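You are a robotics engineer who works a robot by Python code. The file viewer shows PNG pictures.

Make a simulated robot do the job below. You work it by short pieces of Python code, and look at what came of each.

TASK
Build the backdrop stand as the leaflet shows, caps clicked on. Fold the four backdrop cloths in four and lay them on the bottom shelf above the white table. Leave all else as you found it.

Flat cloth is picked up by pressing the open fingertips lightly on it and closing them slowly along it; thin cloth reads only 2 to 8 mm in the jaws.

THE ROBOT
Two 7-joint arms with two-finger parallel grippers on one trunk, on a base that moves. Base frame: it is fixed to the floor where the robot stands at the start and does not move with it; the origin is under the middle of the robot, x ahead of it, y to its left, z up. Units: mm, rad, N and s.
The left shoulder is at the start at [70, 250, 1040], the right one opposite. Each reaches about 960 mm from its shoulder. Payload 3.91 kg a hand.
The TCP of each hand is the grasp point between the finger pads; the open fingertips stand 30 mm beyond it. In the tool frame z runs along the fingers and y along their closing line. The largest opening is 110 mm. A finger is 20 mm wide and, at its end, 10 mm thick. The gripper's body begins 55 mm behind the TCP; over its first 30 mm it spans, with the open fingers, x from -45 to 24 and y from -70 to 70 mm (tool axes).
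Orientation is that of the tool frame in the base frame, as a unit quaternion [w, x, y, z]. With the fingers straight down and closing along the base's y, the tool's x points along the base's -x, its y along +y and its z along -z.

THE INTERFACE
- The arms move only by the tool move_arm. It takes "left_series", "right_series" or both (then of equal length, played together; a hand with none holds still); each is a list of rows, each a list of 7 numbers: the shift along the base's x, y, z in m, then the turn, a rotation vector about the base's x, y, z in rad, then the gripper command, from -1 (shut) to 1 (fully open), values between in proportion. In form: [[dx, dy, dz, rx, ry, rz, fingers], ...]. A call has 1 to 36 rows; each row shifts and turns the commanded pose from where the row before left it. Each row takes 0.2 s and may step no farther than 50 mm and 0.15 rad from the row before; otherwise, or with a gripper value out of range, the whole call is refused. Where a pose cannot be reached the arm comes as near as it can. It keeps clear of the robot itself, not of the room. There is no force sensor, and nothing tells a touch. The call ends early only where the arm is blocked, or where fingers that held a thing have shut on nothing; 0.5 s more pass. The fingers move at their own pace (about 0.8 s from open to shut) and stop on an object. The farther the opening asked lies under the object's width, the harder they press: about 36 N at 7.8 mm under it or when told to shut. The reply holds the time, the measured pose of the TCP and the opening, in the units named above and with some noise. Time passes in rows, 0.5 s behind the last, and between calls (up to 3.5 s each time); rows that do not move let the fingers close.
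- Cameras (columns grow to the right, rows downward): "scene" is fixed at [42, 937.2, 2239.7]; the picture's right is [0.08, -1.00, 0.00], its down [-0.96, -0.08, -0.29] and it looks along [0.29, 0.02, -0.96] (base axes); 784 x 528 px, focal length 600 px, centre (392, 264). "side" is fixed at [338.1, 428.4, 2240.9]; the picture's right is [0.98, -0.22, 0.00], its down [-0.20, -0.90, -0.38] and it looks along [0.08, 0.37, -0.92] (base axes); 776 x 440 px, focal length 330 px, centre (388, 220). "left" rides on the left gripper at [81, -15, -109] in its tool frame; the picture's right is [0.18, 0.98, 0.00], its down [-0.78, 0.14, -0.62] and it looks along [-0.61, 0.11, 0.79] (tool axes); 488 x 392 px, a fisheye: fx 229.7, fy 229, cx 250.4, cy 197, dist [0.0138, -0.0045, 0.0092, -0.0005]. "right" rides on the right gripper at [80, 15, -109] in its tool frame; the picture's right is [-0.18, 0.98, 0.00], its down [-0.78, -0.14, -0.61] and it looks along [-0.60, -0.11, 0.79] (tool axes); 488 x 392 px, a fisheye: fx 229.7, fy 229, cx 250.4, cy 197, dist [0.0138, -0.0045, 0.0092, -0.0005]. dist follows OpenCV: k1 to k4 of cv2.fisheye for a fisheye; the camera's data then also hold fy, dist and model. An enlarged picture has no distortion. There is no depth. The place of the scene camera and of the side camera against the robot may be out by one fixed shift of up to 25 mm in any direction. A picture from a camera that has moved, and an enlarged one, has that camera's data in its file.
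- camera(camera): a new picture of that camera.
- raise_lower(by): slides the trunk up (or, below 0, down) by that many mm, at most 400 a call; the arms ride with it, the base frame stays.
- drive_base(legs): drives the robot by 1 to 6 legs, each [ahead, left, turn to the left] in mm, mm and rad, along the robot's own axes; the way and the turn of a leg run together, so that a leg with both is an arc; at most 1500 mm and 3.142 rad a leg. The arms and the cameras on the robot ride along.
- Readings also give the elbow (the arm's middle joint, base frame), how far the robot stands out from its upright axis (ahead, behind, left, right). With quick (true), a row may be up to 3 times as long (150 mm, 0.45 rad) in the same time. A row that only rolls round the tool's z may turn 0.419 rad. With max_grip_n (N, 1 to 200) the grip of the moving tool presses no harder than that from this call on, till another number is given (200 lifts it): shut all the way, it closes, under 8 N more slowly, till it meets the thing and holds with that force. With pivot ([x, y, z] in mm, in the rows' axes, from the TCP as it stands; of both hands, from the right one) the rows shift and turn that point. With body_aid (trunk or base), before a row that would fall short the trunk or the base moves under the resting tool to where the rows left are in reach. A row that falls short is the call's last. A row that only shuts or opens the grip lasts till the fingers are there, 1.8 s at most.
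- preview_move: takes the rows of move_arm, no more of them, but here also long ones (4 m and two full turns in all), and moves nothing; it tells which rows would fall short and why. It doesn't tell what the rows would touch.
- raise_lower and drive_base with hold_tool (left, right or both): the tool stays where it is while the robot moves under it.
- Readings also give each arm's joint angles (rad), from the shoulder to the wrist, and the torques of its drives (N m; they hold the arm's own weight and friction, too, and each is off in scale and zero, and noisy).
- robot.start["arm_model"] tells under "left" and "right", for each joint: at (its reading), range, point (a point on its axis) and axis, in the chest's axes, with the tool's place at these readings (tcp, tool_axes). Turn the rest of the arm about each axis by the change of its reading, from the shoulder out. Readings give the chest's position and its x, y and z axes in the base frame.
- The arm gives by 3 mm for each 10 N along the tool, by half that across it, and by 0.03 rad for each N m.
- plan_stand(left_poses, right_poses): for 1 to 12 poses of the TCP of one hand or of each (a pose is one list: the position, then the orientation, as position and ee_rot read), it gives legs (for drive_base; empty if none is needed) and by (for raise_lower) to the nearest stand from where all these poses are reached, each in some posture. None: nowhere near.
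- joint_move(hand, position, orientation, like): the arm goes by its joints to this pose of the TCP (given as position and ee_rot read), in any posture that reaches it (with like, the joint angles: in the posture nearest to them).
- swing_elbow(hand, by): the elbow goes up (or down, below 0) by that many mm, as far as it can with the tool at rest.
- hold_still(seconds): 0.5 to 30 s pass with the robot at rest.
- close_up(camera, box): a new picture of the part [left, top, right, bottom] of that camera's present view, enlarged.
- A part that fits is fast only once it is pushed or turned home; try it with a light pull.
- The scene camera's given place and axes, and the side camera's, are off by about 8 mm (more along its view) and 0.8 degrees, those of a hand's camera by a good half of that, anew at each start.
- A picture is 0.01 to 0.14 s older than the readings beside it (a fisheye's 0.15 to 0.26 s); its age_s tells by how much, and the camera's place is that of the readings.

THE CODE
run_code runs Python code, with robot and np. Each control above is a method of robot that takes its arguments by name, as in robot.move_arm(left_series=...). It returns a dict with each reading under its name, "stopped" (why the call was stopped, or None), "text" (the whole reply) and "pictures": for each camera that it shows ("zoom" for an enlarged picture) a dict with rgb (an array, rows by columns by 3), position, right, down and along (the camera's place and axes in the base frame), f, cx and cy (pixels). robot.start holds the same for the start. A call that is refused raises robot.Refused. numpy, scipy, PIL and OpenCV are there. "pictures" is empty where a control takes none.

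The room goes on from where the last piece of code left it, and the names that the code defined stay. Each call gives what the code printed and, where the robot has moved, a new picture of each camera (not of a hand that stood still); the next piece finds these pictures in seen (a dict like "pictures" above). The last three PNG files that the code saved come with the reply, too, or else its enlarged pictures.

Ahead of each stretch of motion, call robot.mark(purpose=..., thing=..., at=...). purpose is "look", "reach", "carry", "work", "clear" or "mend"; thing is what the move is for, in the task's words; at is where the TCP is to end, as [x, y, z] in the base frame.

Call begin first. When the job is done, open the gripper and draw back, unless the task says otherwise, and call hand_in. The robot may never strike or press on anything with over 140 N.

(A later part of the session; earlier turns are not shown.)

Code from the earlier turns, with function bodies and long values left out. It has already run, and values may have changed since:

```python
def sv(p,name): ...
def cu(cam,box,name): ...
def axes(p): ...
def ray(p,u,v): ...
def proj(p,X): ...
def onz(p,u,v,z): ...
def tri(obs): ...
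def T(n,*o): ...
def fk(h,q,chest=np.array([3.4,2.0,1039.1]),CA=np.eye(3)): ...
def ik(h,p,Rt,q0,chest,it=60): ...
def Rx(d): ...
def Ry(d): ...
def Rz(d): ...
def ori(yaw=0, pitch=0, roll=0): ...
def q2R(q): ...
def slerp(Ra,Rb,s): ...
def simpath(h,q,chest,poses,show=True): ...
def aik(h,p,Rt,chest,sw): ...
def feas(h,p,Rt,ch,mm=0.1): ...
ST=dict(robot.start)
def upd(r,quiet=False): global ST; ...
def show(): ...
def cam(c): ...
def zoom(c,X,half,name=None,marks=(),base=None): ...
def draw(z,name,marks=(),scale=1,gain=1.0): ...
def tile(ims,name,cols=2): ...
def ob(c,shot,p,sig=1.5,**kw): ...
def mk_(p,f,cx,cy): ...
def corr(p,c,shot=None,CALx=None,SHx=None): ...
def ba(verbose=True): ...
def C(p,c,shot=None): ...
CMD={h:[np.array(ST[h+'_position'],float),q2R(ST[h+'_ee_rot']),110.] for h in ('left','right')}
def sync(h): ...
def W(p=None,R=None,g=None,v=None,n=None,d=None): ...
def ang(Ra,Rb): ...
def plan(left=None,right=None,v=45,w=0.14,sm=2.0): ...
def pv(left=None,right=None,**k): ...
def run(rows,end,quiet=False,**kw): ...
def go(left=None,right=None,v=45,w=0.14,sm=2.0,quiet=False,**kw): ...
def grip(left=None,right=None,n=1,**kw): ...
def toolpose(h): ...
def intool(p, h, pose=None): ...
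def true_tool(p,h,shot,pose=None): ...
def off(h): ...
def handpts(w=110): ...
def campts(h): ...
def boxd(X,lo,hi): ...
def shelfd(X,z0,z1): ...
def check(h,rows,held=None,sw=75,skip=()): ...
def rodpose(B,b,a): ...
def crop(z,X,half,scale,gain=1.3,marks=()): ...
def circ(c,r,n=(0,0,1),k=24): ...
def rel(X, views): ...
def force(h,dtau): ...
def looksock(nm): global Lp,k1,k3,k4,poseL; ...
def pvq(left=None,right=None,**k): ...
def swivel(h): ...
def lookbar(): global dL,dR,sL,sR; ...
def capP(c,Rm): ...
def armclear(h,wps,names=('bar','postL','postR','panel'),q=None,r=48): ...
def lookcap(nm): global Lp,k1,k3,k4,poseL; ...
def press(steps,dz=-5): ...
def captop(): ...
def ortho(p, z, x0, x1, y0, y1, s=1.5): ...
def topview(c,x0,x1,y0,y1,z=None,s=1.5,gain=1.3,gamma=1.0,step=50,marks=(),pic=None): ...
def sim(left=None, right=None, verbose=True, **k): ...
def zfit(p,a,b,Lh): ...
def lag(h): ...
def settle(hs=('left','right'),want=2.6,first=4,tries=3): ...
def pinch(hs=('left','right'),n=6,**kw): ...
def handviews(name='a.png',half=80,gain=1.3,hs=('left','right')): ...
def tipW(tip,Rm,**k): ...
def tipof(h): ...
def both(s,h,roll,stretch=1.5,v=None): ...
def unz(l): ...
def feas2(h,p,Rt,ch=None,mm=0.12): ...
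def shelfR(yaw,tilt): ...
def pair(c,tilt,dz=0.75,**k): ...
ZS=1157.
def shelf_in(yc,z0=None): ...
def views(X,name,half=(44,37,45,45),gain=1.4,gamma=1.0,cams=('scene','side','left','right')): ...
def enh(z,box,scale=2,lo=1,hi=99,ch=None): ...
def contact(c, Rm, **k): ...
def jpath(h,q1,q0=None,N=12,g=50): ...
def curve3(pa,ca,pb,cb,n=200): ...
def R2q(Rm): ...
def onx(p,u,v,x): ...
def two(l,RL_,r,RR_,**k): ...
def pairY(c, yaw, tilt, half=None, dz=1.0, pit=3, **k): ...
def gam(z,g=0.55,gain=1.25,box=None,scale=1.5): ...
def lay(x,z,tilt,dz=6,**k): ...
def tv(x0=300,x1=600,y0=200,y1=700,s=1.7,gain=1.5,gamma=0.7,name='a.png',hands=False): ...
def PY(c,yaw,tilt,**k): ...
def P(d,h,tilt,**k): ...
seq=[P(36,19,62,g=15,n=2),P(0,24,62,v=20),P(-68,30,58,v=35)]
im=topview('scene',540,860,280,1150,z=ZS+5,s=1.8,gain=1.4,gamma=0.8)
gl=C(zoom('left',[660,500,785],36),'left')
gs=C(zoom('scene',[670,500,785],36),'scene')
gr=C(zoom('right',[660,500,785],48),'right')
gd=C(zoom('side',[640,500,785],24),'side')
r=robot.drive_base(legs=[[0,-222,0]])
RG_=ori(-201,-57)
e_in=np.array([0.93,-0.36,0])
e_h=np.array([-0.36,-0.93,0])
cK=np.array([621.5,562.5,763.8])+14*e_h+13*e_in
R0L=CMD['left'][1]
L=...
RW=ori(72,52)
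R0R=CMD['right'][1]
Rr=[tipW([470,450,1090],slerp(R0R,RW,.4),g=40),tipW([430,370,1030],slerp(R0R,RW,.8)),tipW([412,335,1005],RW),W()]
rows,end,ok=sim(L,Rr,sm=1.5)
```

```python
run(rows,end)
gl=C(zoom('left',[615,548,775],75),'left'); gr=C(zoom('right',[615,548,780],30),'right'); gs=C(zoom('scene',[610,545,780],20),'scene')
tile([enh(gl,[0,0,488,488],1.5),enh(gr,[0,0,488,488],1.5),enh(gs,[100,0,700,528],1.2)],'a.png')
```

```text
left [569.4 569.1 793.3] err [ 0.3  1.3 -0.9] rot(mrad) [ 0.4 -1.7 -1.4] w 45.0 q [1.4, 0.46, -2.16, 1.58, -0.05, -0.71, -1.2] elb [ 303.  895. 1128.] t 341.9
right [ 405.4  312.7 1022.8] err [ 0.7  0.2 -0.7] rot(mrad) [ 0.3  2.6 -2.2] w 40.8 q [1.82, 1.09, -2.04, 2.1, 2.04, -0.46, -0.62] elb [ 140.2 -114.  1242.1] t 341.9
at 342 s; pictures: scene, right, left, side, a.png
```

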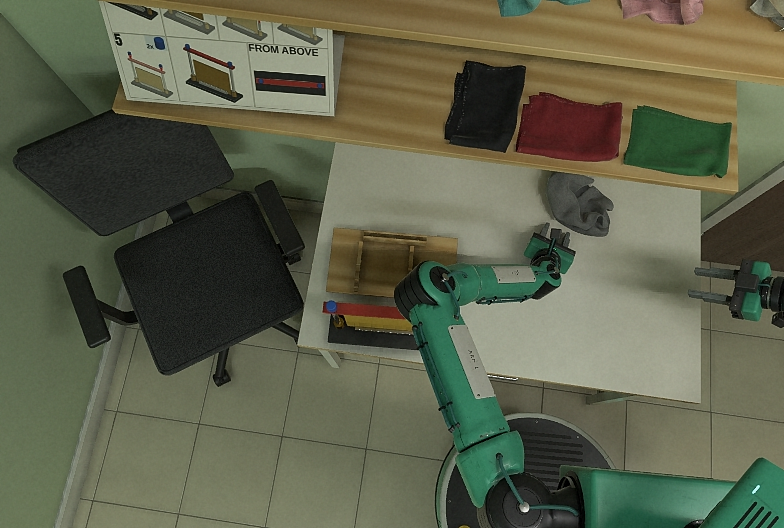

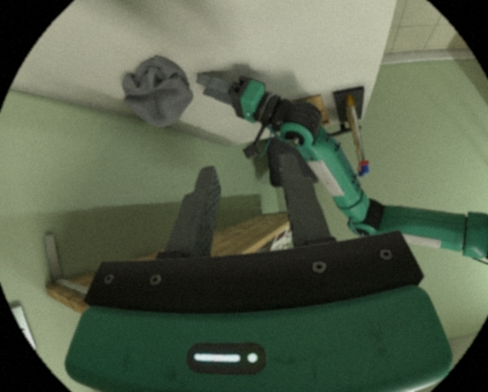

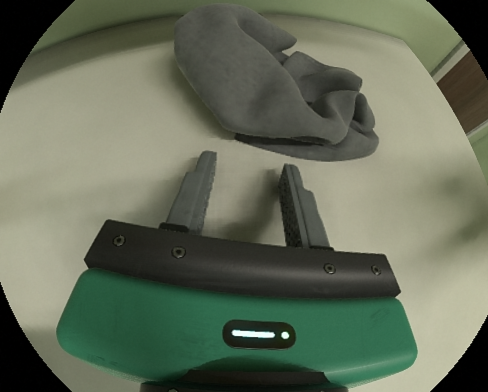

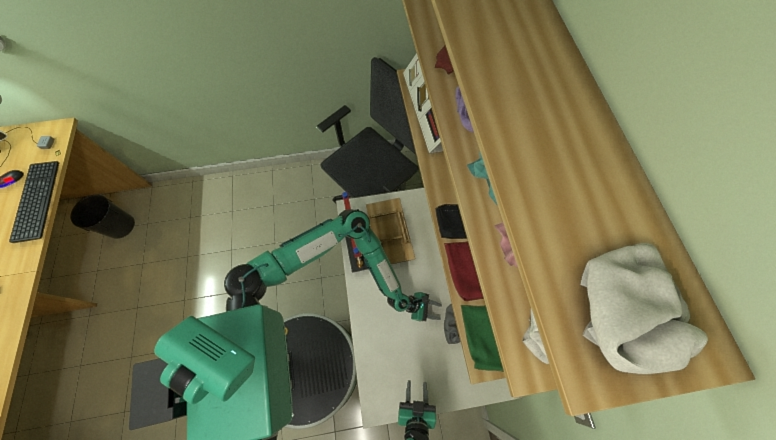

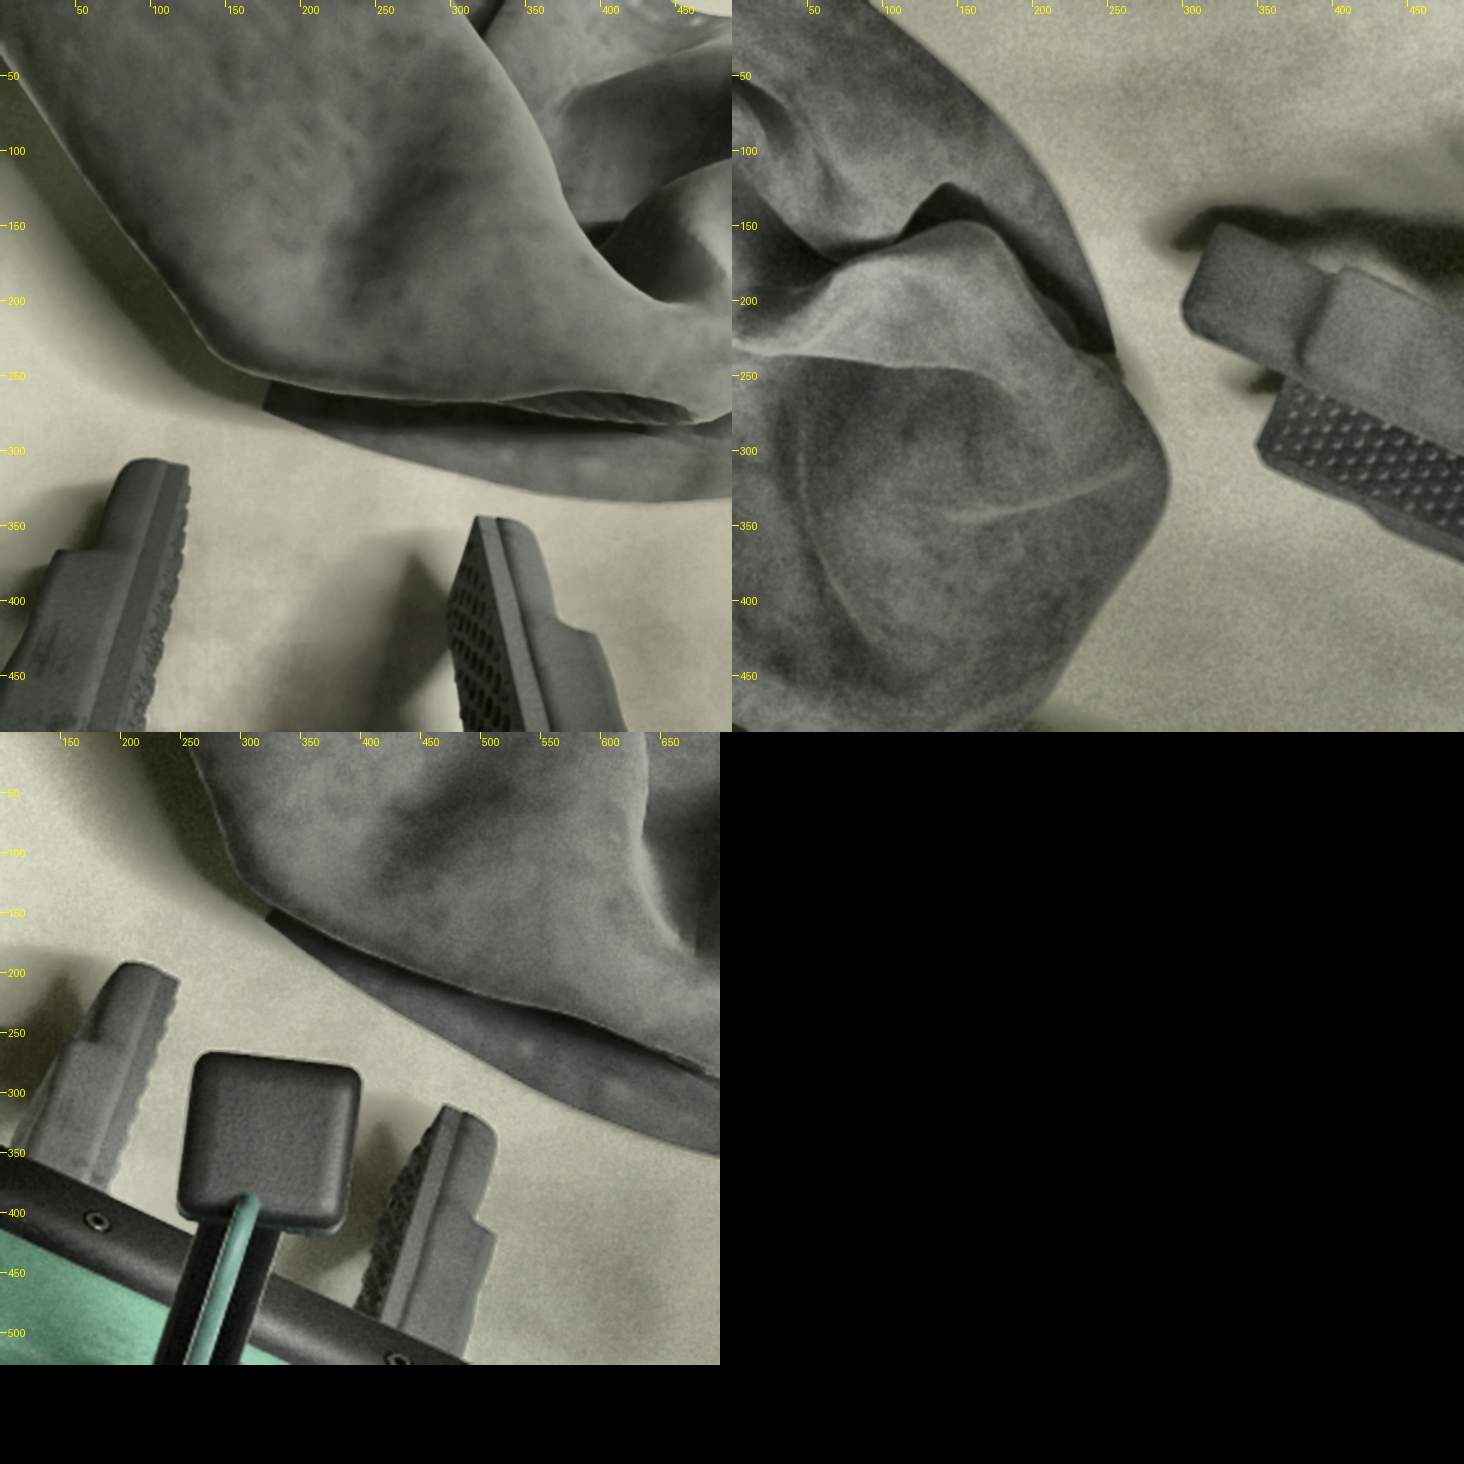

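```python
Kc,res=tri([(gl,174,272),(gr,256,234),(gs,320,156)]); print('corner',Kc,res)
e=curve3(gl,[(140,236),(180,253),(230,262),(280,267),(330,267),(400,278),(460,281)],gr,[(290,315),(280,285),(255,255),(228,230),(200,190),(175,155),(150,147)])
e=curve3(gl,[(140,236),(180,253),(230,262),(280,267),(330,267),(400,278),(460,281)],gs,[(275,60),(300,120),(330,148),(400,183),(500,217),(580,235),(700,285)])
print('hem',[np.round(onz(gl,*uv,Kc[2]),1) for uv in [(230,295),(300,318),(360,330)]])
print('tips',tri([(gl,126,311),(gs,249,207),(gr,349,298)]),tri([(gl,317,344),(gs,470,310),(gr,301,208)]))
p,Rm=toolpose('left'); print('told',[np.round(p+Rm@np.array([10,s*22.5,30]),1) for s in(-1,1)])
```

```text
corner [629.2 558.6 756.8] [1.9, 2.5, 3.9]
(140, 236) [632.2 570.  775.1] [0.0, 0.0] 14
(180, 253) [645.  553.  744.8] [0.0, 0.0] 121
(230, 262) [639.9 537.3 743.3] [0.0, 0.0] 156
(280, 267) [631.1 524.2 750.1] [0.0, 0.0] 166
(330, 267) [619.4 516.  765.6] [0.0, 0.0] 142
(400, 278) [610.5 497.9 769. ] [0.2, 0.2] 173
(460, 281) [601.5 486.8 777.9] [0.0, 0.0] 174
(140, 236) [622.5 572.6 788.9] [0.0, 0.0] 19
(180, 253) [608.8 567.1 800.4] [0.0, 0.0] 45
(230, 262) [603.6 557.4 802. ] [0.1, 0.1] 68
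(280, 267) [599.9 547.2 803.2] [0.1, 0.1] 91
(330, 267) [595.6 537.8 806.9] [0.0, 0.0] 114
(400, 278) [596.8 514.9 794.6] [0.0, 0.0] 155
(460, 281) [590.1 504.6 800.8] [0.0, 0.0] 182
hem [array([620.5, 545. , 756.8]), array([609.2, 526.3, 756.8]), array([601.8, 509.2, 756.8])]
tips (array([608.1, 578. , 778.1]), [1.4, 3.4, 2.6]) (array([591.5, 532.2, 774. ]), [1.1, 3.1, 2.0])
told [array([606.1, 579.1, 785.4]), array([589.9, 537.1, 785.4])]
at 342 s; pictures: none, as the robot has not moved
```

```python
K=onz(gl,174,272,766.5); H1=onz(gl,300,318,766.5); print(K,H1)
e_h=(H1-K)/np.linalg.norm(H1-K); print(e_h, np.degrees(np.arctan2(e_h[0],-e_h[1])))
cK=K+15*e_h+14*e_in; cK[2]=763.8; print(cK)
def contact2(c,Rm,**k):
    x=Rm[:,0]; s=-np.sign(x[2]); return tipW(np.array(c,float)-s*9*x,Rm,**k)
go(left=[contact2(cK-12*e_in+[0,0,7],RG_,v=18),contact2(cK+[0,0,4],RG_,v=12)],sm=0.5,quiet=True)
settle(('left',),want=3.2,first=6)
gl=C(zoom('left',[615,548,775],75),'left'); gr=C(zoom('right',[615,548,780],30),'right')
tile([enh(gl,[0,0,488,488],1.5),enh(gr,[0,0,488,488],1.5)],'a.png'); print(toolpose('left')[0],off('left'))
```

```text
[625.1 561.7 766.5] [604.5 530.5 766.5]
[-0.6 -0.8  0. ] -33.40102455540024
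[629.9 544.2 763.8]
{'left': (789.7, np.float64(4.0))}
[611.1 552.6 789.7] [-0.1 -1.2 -4. ]
at 344 s; pictures: scene, left, side, a.png
```

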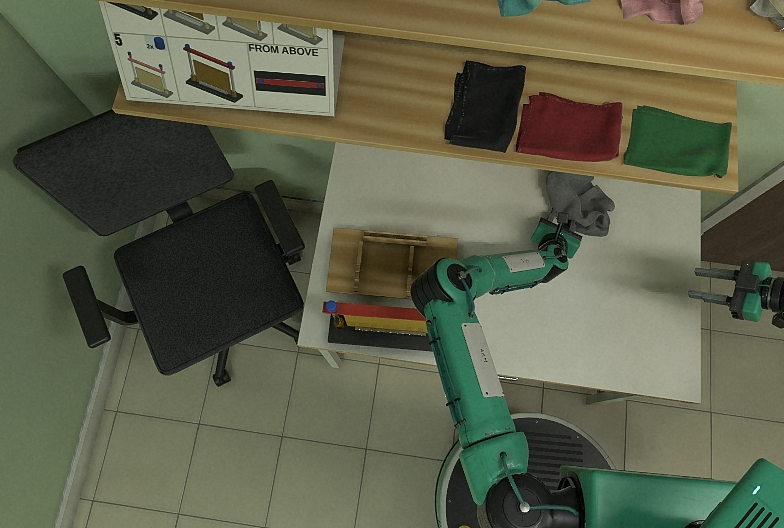

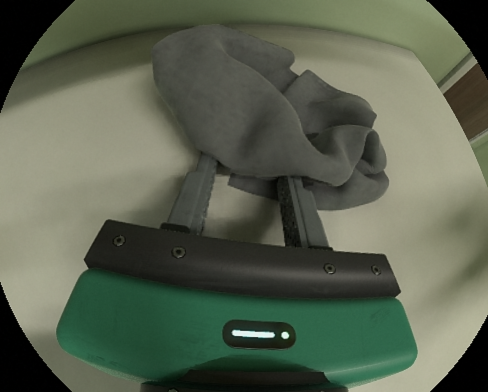

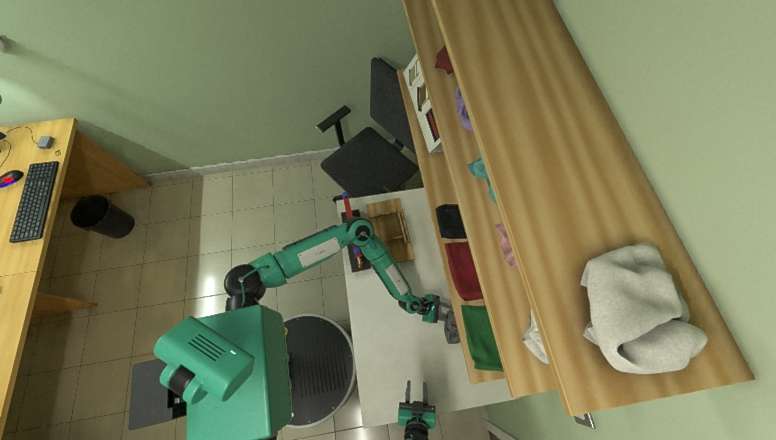

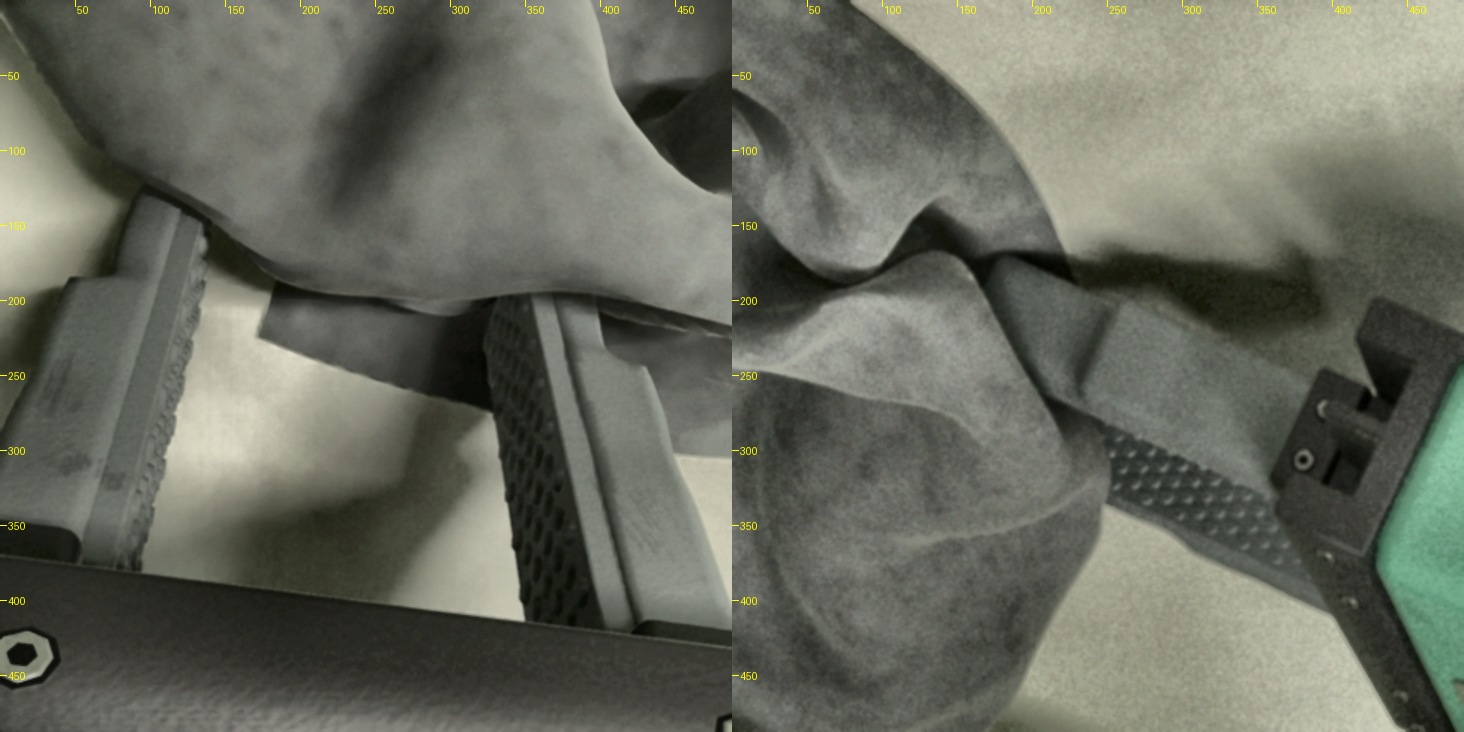

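```python
pinch(('left',),n=6)
gl=C(zoom('left',tipof('left'),75),'left'); gr=C(zoom('right',[615,548,780],30),'right')
tile([enh(gl,[0,0,488,488],1.5),enh(gr,[0,0,488,488],1.5)],'b.png')
```

```text
left [611.1 552.3 789.7] err [0.1 0.9 4. ] rot(mrad) [-8.  -8.4 -5.6] w 3.2 q [1.38, 0.38, -2.14, 1.41, -0.02, -0.61, -1.2] elb [ 312.9  866.  1120. ] t 346.5
at 347 s; pictures: scene, left, side, b.png
```

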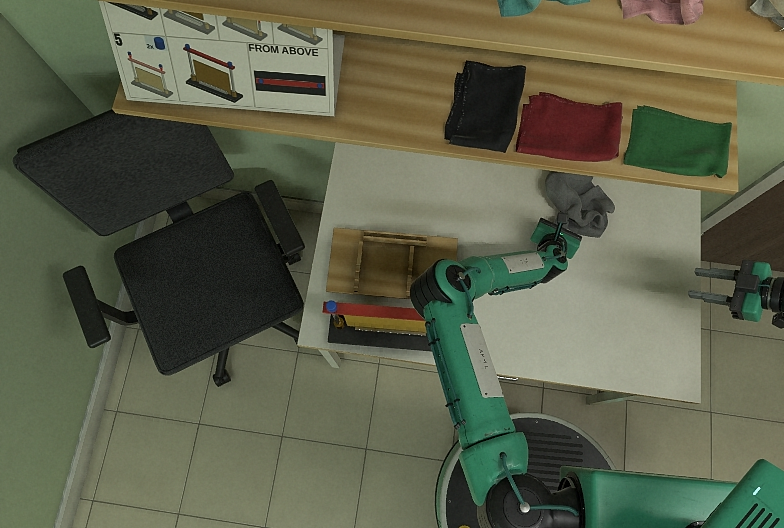

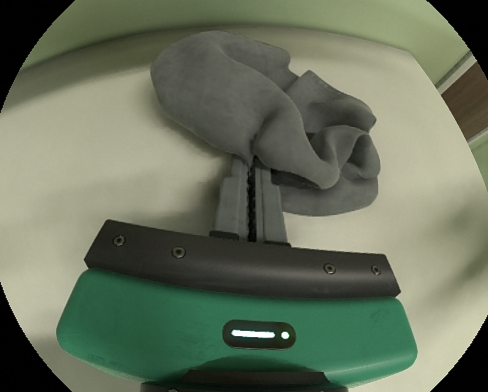

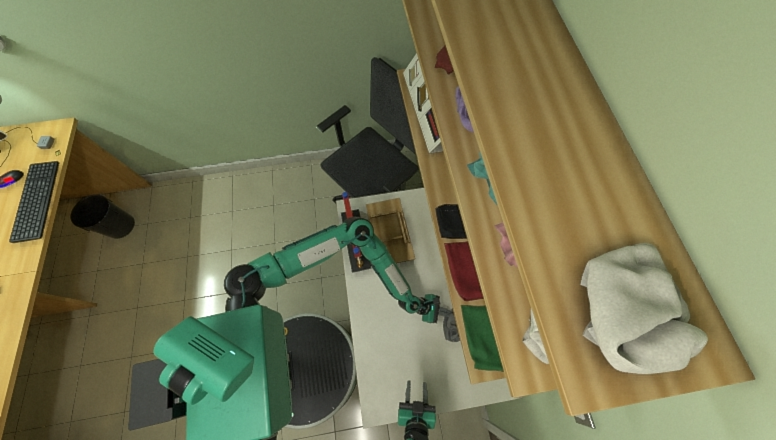

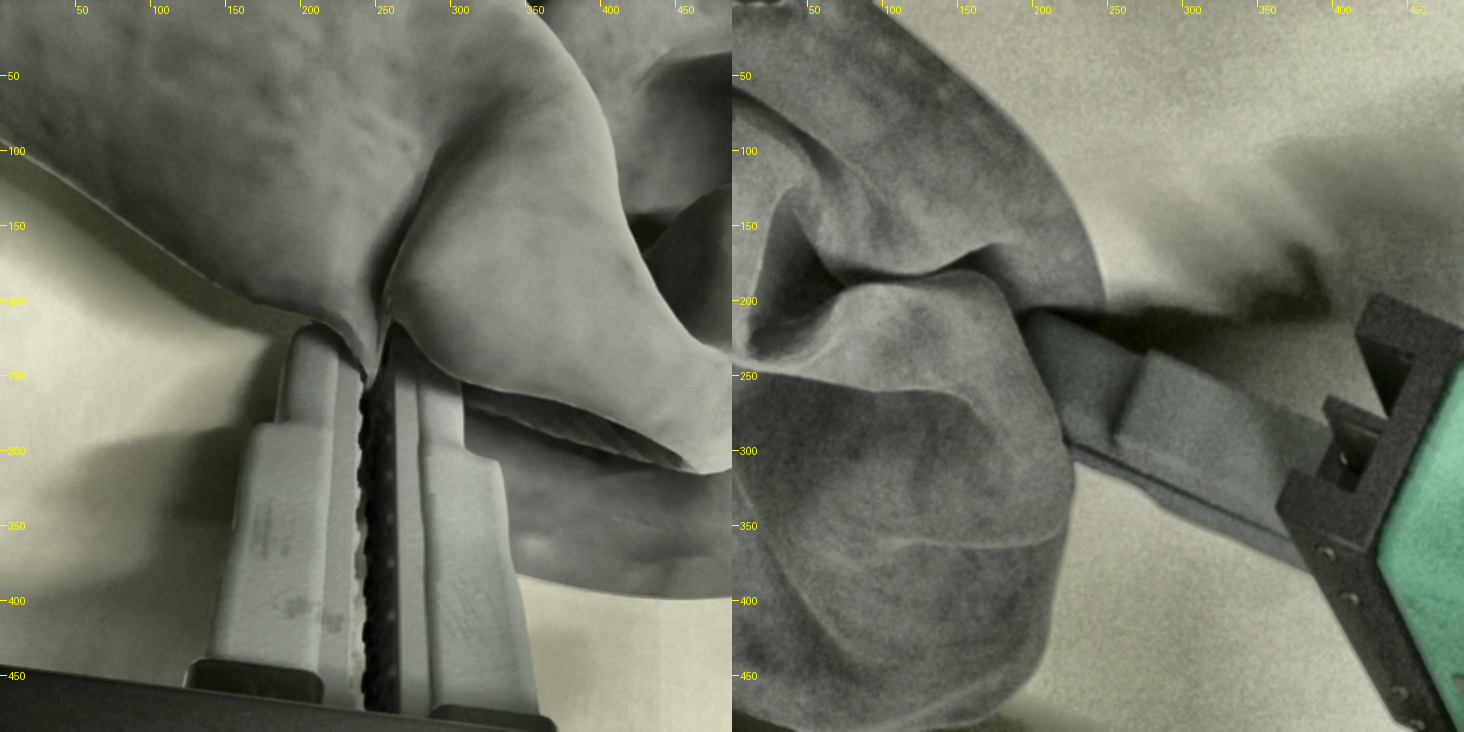

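```python
robot.mark(purpose='mend',thing='grey backdrop cloth',at=[608,553,792])
cNow=tipof('left')-9*CMD['left'][1][:,0]; print(cNow)
RG2=ori(-201,-38)
go(left=[W(g=15,n=2),contact2(cNow-6*e_in,RG2,n=4)],sm=0.5)
gl=C(zoom('left',tipof('left'),75),'left'); gr=C(zoom('right',[615,548,780],30),'right')
tile([enh(gl,[0,0,488,488],1.5),enh(gr,[0,0,488,488],1.5)],'a.png')
```

```text
[629.9 544.2 761.8]
left [614.4 551.2 794.1] err [0.7 0.8 3.1] rot(mrad) [-3.2 -5.4  2.1] w 15.0 q [1.56, 0.26, -2.31, 1.34, 0.8, -0.47, -1.71] elb [ 334.1  821.9 1185. ] t 348.4
at 348 s; pictures: scene, left, side, a.png
```

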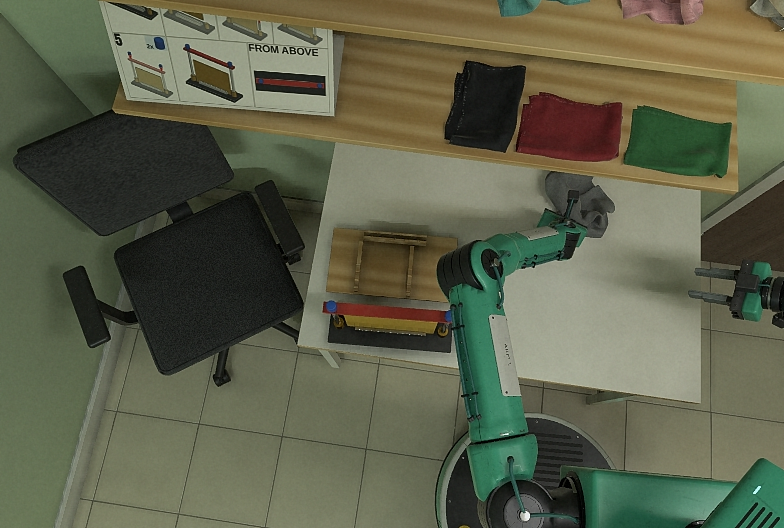

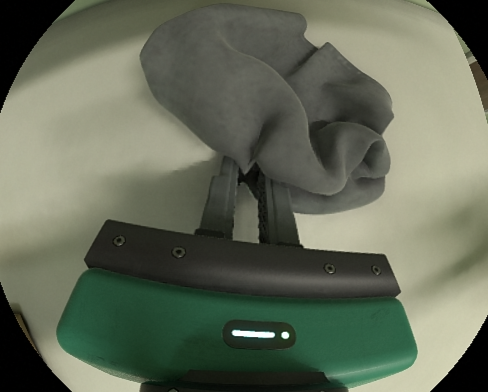

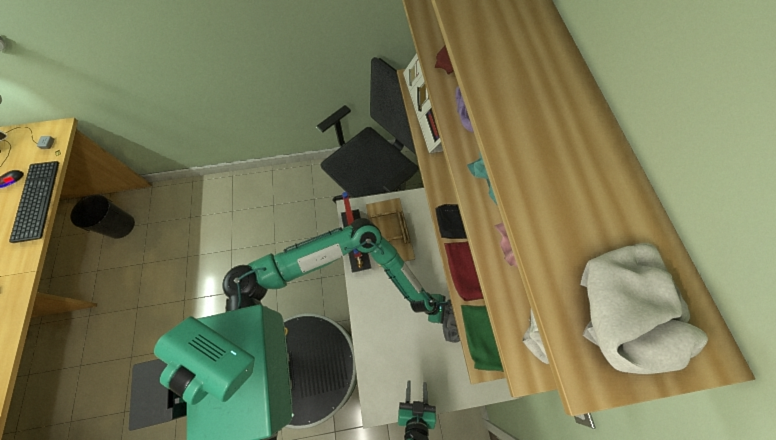

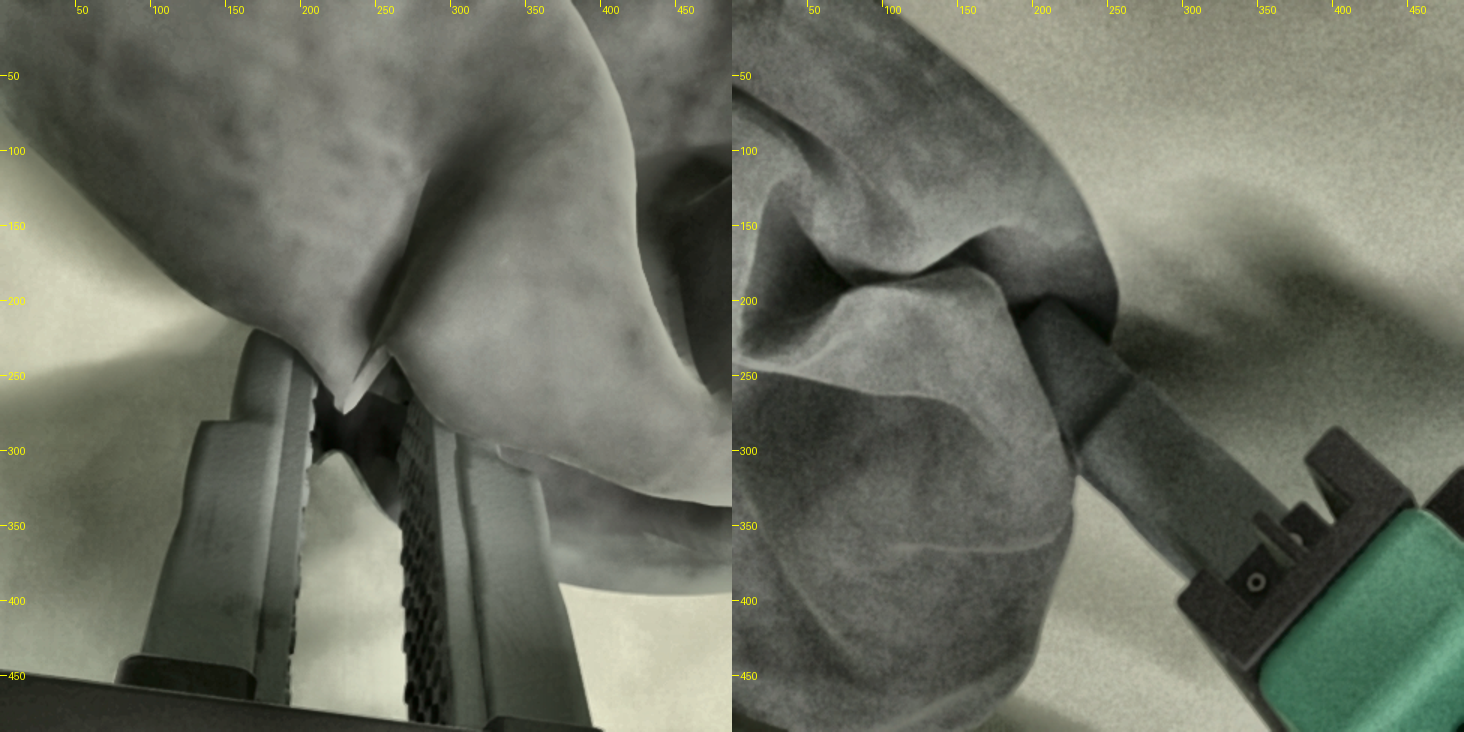

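```python
RG3=ori(-201,-58)
go(left=[contact2(cNow-14*e_in,RG3,n=3),contact2(cNow-40*e_in,RG3,v=14)],sm=0.5)
gl=C(zoom('left',tipof('left'),75),'left'); gr=C(zoom('right',[595,555,780],30),'right')
tile([enh(gl,[0,0,488,488],1.5),enh(gr,[0,0,488,488],1.5)],'b.png')
```

```text
left [575.2 566.1 789.1] err [1.8 0.1 3.8] rot(mrad) [-8.5 -9.  -3. ] w 14.9 q [1.24, 0.51, -1.94, 1.55, -0.07, -0.69, -1.39] elb [ 281.1  912.  1078.9] t 350.0
at 350 s; pictures: scene, left, side, b.png
```

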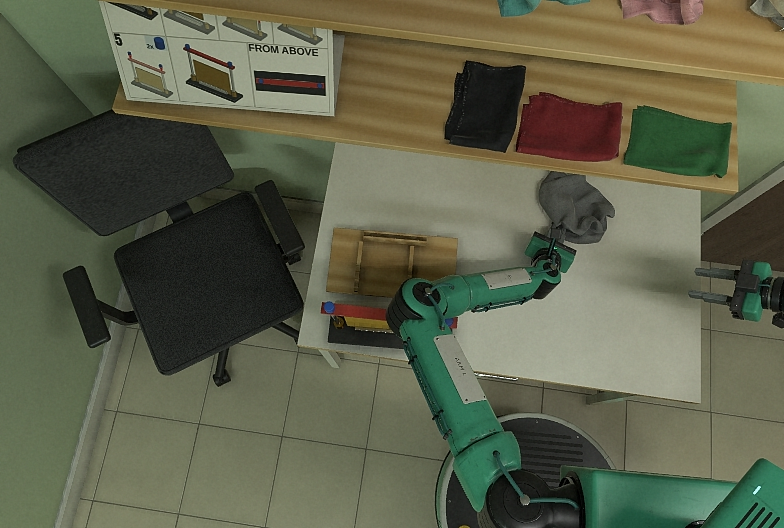

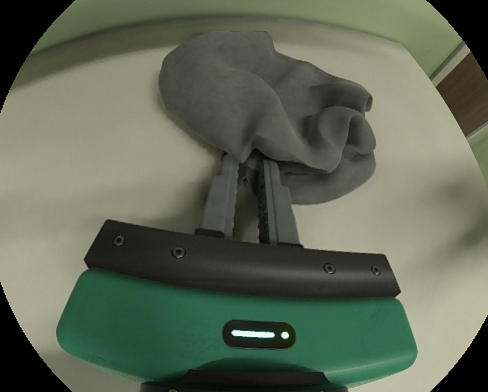

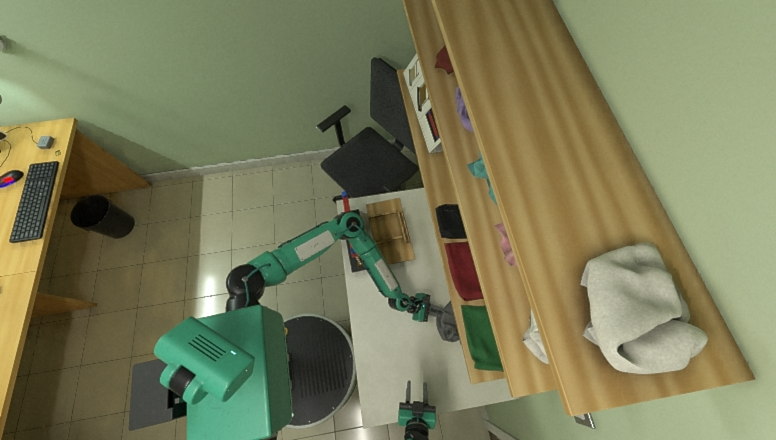

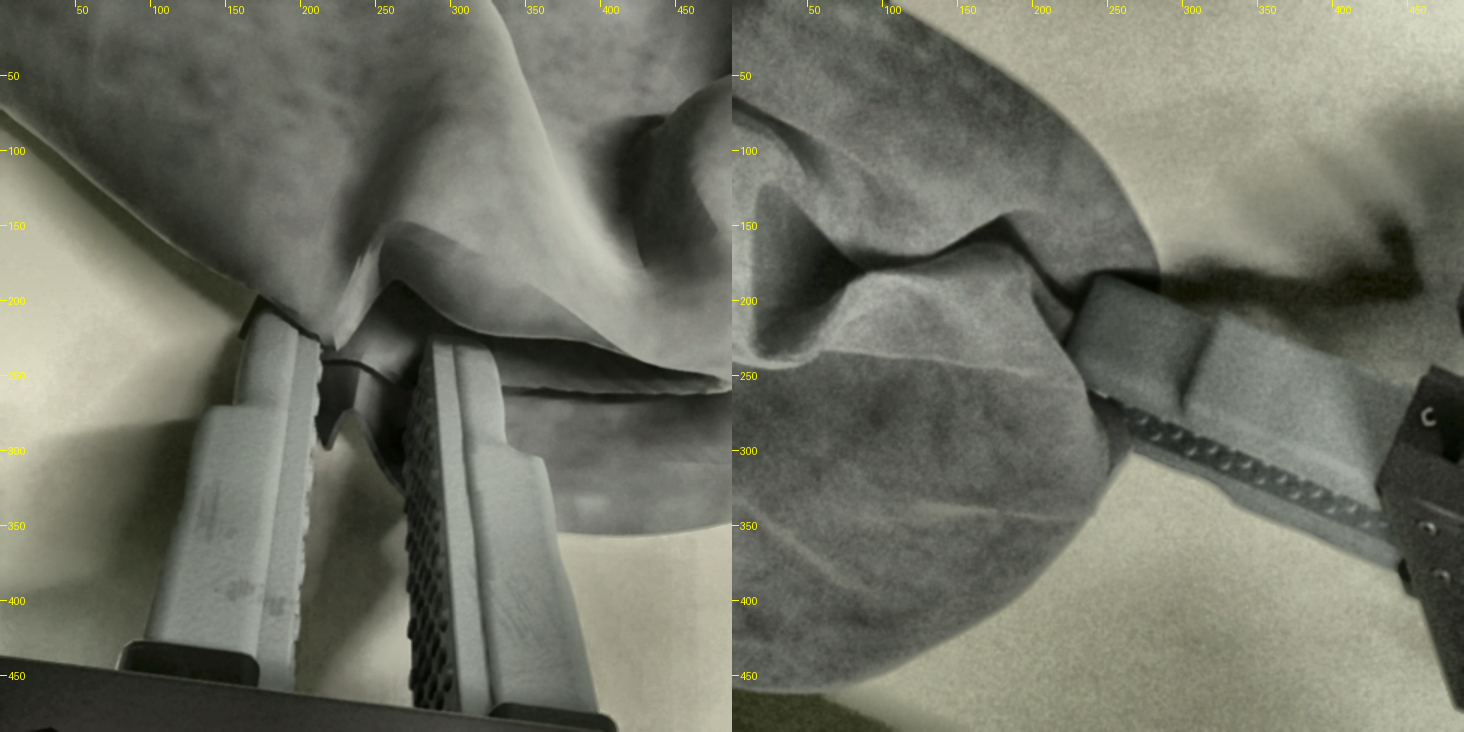

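```python
zs=C(zoom('scene',[297,950,900],60),'scene'); zd=C(zoom('side',[297,930,900],45),'side'); zr=C(zoom('right',[297,850,980],45),'right')
mk=[[297,836.5,1000],[297,1086.5,1000],[250,811,781],[341,811,781],[250,1112,781],[341,1112,781]]
tile([draw(zs,None,mk,gain=1.4),draw(zd,None,mk,gain=1.2),draw(zr,None,mk,gain=1.3)],'a.png')
t,Rt_,pts,_=fk('left',np.array(ST['left_joint angles']),np.array(ST['chest position'])); print(np.round(pts,0)); print(ST['left_joint torques'] if 'left_joint torques' in ST else [k for k in ST if 'orque' in k])
```

```text
[[ -55.  653. 1201.]
 [ -55.  729. 1201.]
 [  44.  788. 1168.]
 [ 282.  908. 1081.]
 [ 338.  824. 1017.]
 [ 423.  623.  892.]
 [ 467.  606.  863.]]
[13.53, 2.87, 4.16, 1.17, 0.27, -0.03, -0.08]
at 350 s; pictures: a.png
```

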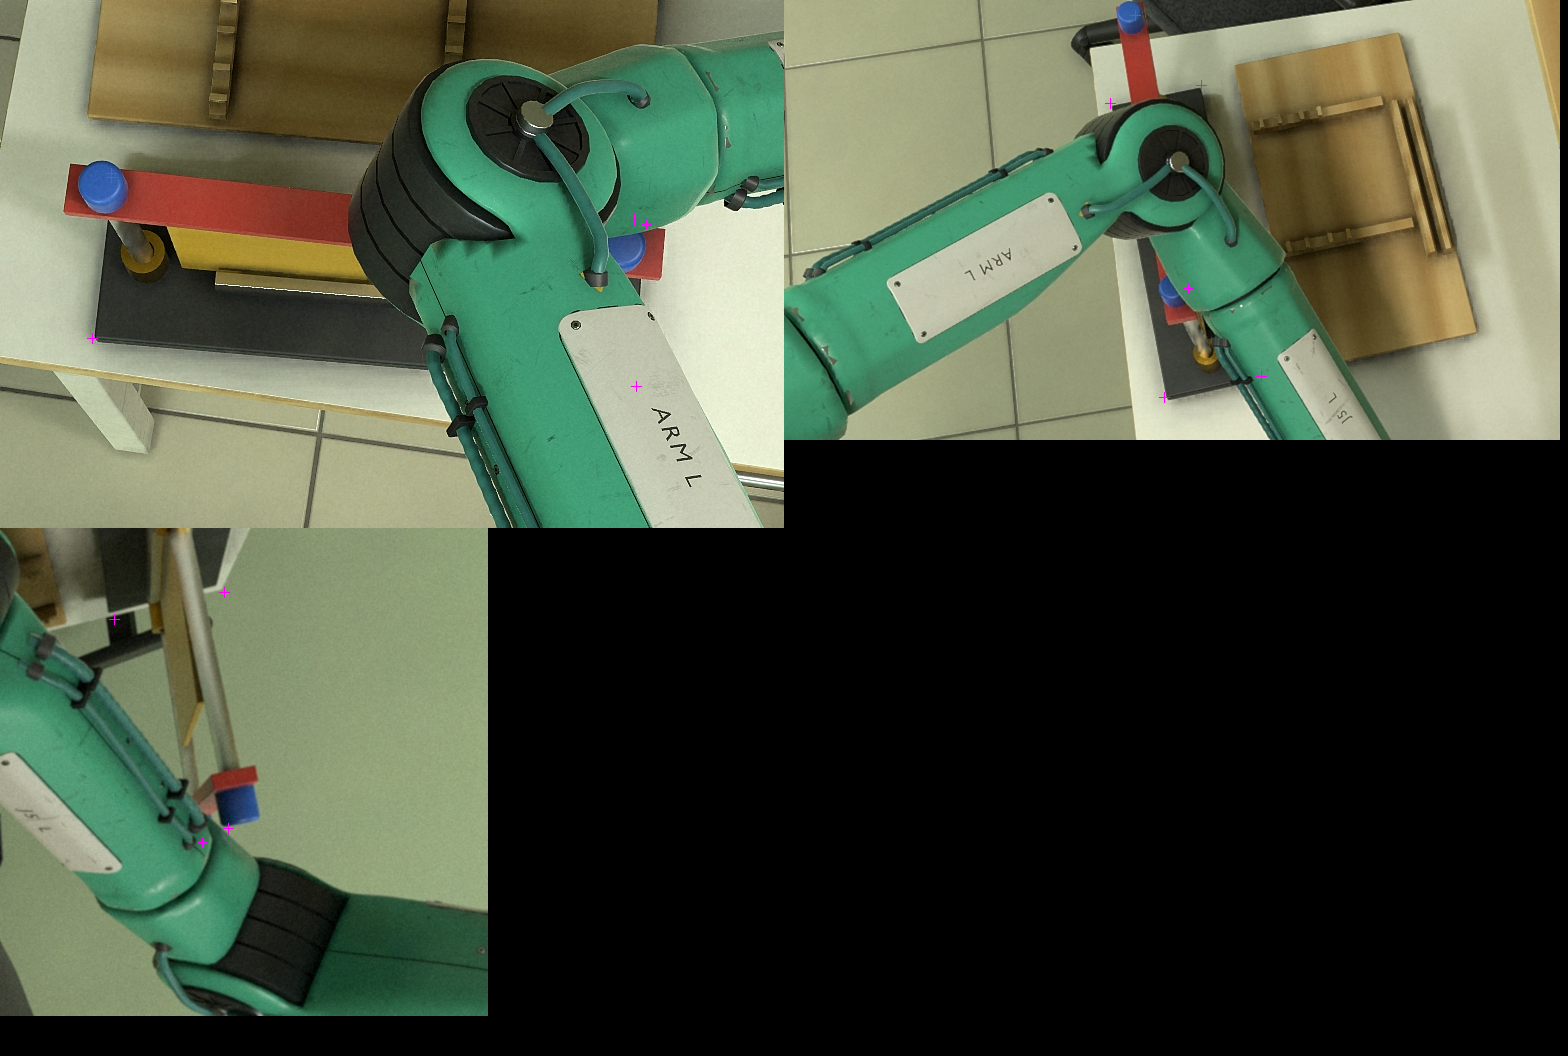

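```python
robot.mark(purpose='mend',thing='backdrop stand',at=[575,566,789])
r=robot.swing_elbow(hand='left',by=90); upd(r); print(r['text'][:300])
zs=C(zoom('scene',[297,950,900],60),'scene'); zd=C(zoom('side',[297,930,900],45),'side'); zr=C(zoom('right',[297,850,980],45),'right'); gl=C(zoom('left',tipof('left'),75),'left')
tile([draw(zs,None,mk,gain=1.4),draw(zd,None,mk,gain=1.2),draw(zr,None,mk,gain=1.3),enh(gl,[0,0,488,488],1)],'b.png')
```

```text
left [574.  565.8 789.1] w 15.2 q [1.54, 0.32, -2.43, 1.55, -0.15, -0.73, -0.84] elb [ 327.2  847.2 1171. ]
right [ 404.5  312.6 1023.5] w 40.8 q [1.83, 1.09, -2.04, 2.1, 2.04, -0.46, -0.62] elb [ 140.  -114.1 1240.1]
t 351.4 base [-125.0, 482.1, 0.0] chest [-122.6, 481.0, 1197.8]
clock: 351.4
left_position: [574.0, 565.8, 789.1]
left_ee_rot: [0.093, 0.857, -0.159, 0.481]
left_grip_width: 15.2
left_joint angles: [1.541, 0.325, -2.426, 1.553, -0.147, -0.726, -0.843]
left_joint torques: [16.02, 0.94, 1.49, -0.73, 0.62, 0.33, -0.27]
left_elbow: [327.2, 847.2, 1171.0]
right_posit
at 352 s; pictures: scene, side, b.png
```

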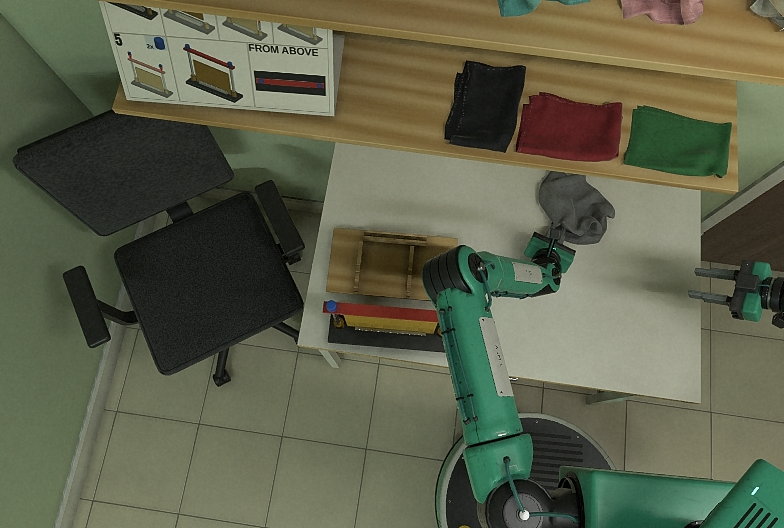

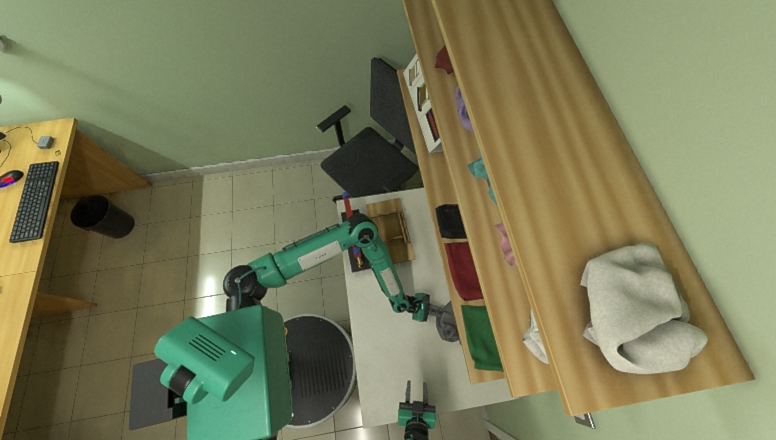

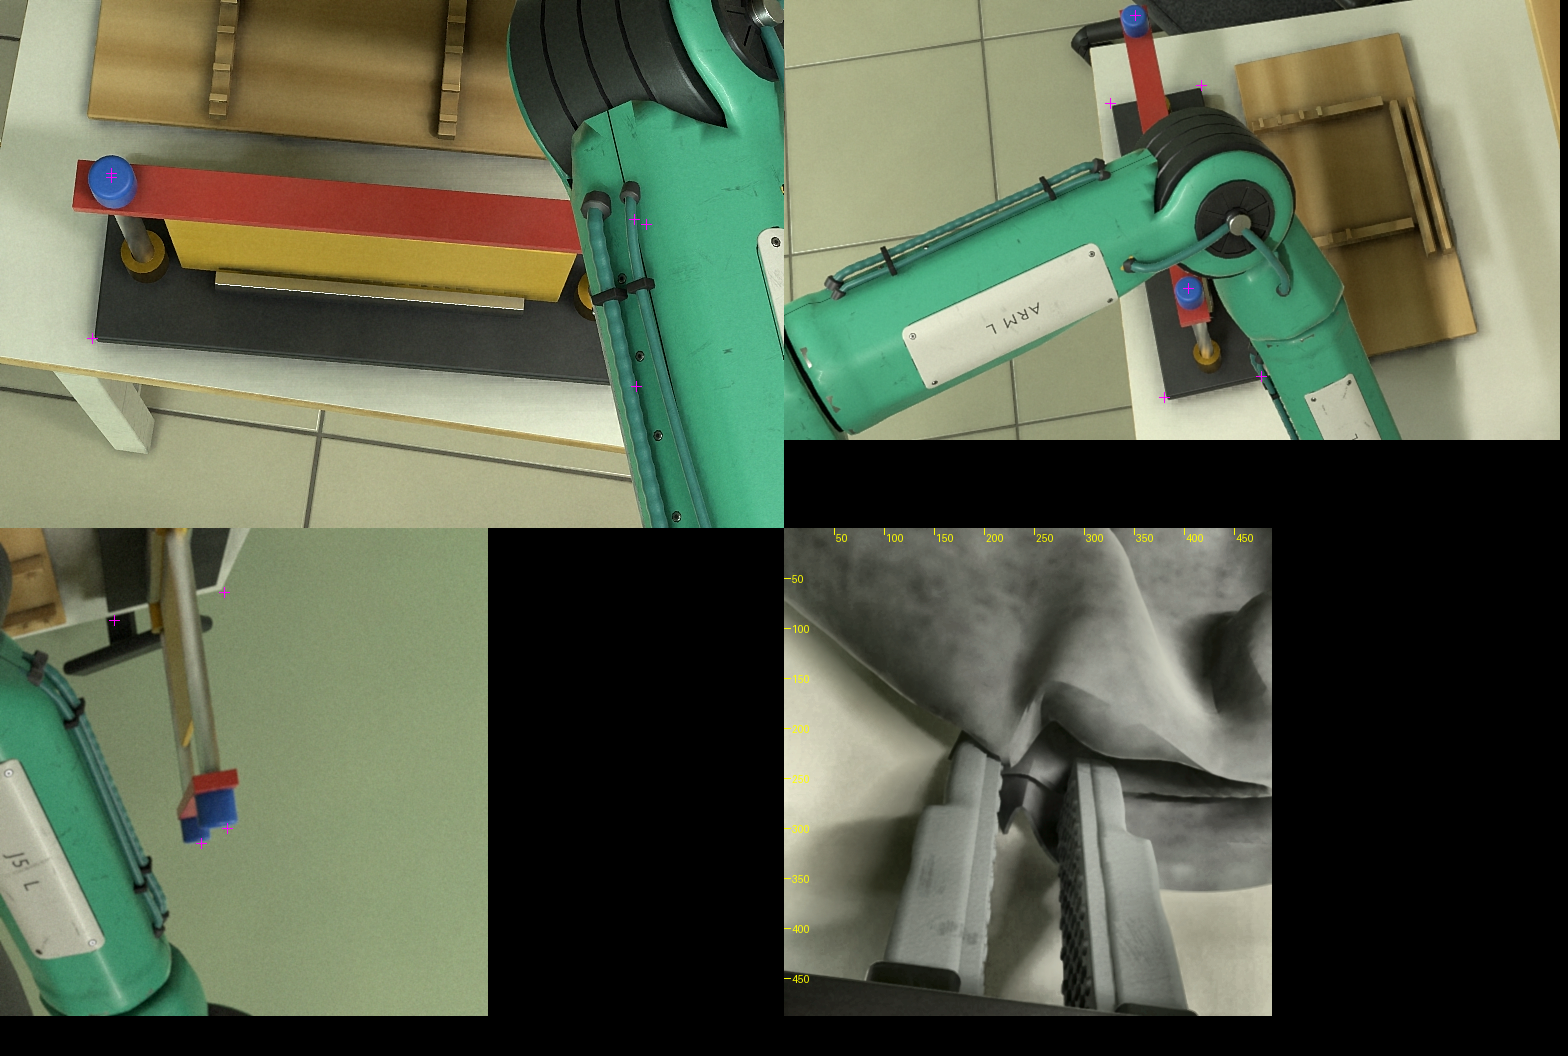

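```python
robot.mark(purpose='reach',thing='grey backdrop cloth',at=[567,569,789])
cN=cNow-40*e_in
go(left=[contact2(cN+[0,0,6],RG3,n=1),contact2(cN-7.5*e_in+[0,0,6],RG3,n=1),contact2(cN-7.5*e_in+[0,0,2],RG3,n=1)],sm=0)
gl0=C(zoom('left',tipof('left'),50),'left')
enh(gl0,[0,0,488,488],1.5).save('a.png')
```

```text
left [566.4 570.2 789.4] err [-0.   1.5  2.1] rot(mrad) [-3.2 -4.5 -2.5] w 14.9 q [1.5, 0.38, -2.35, 1.58, -0.13, -0.74, -0.95] elb [ 319.1  867.  1159. ] t 352.6
at 353 s; pictures: scene, left, side, a.png
```

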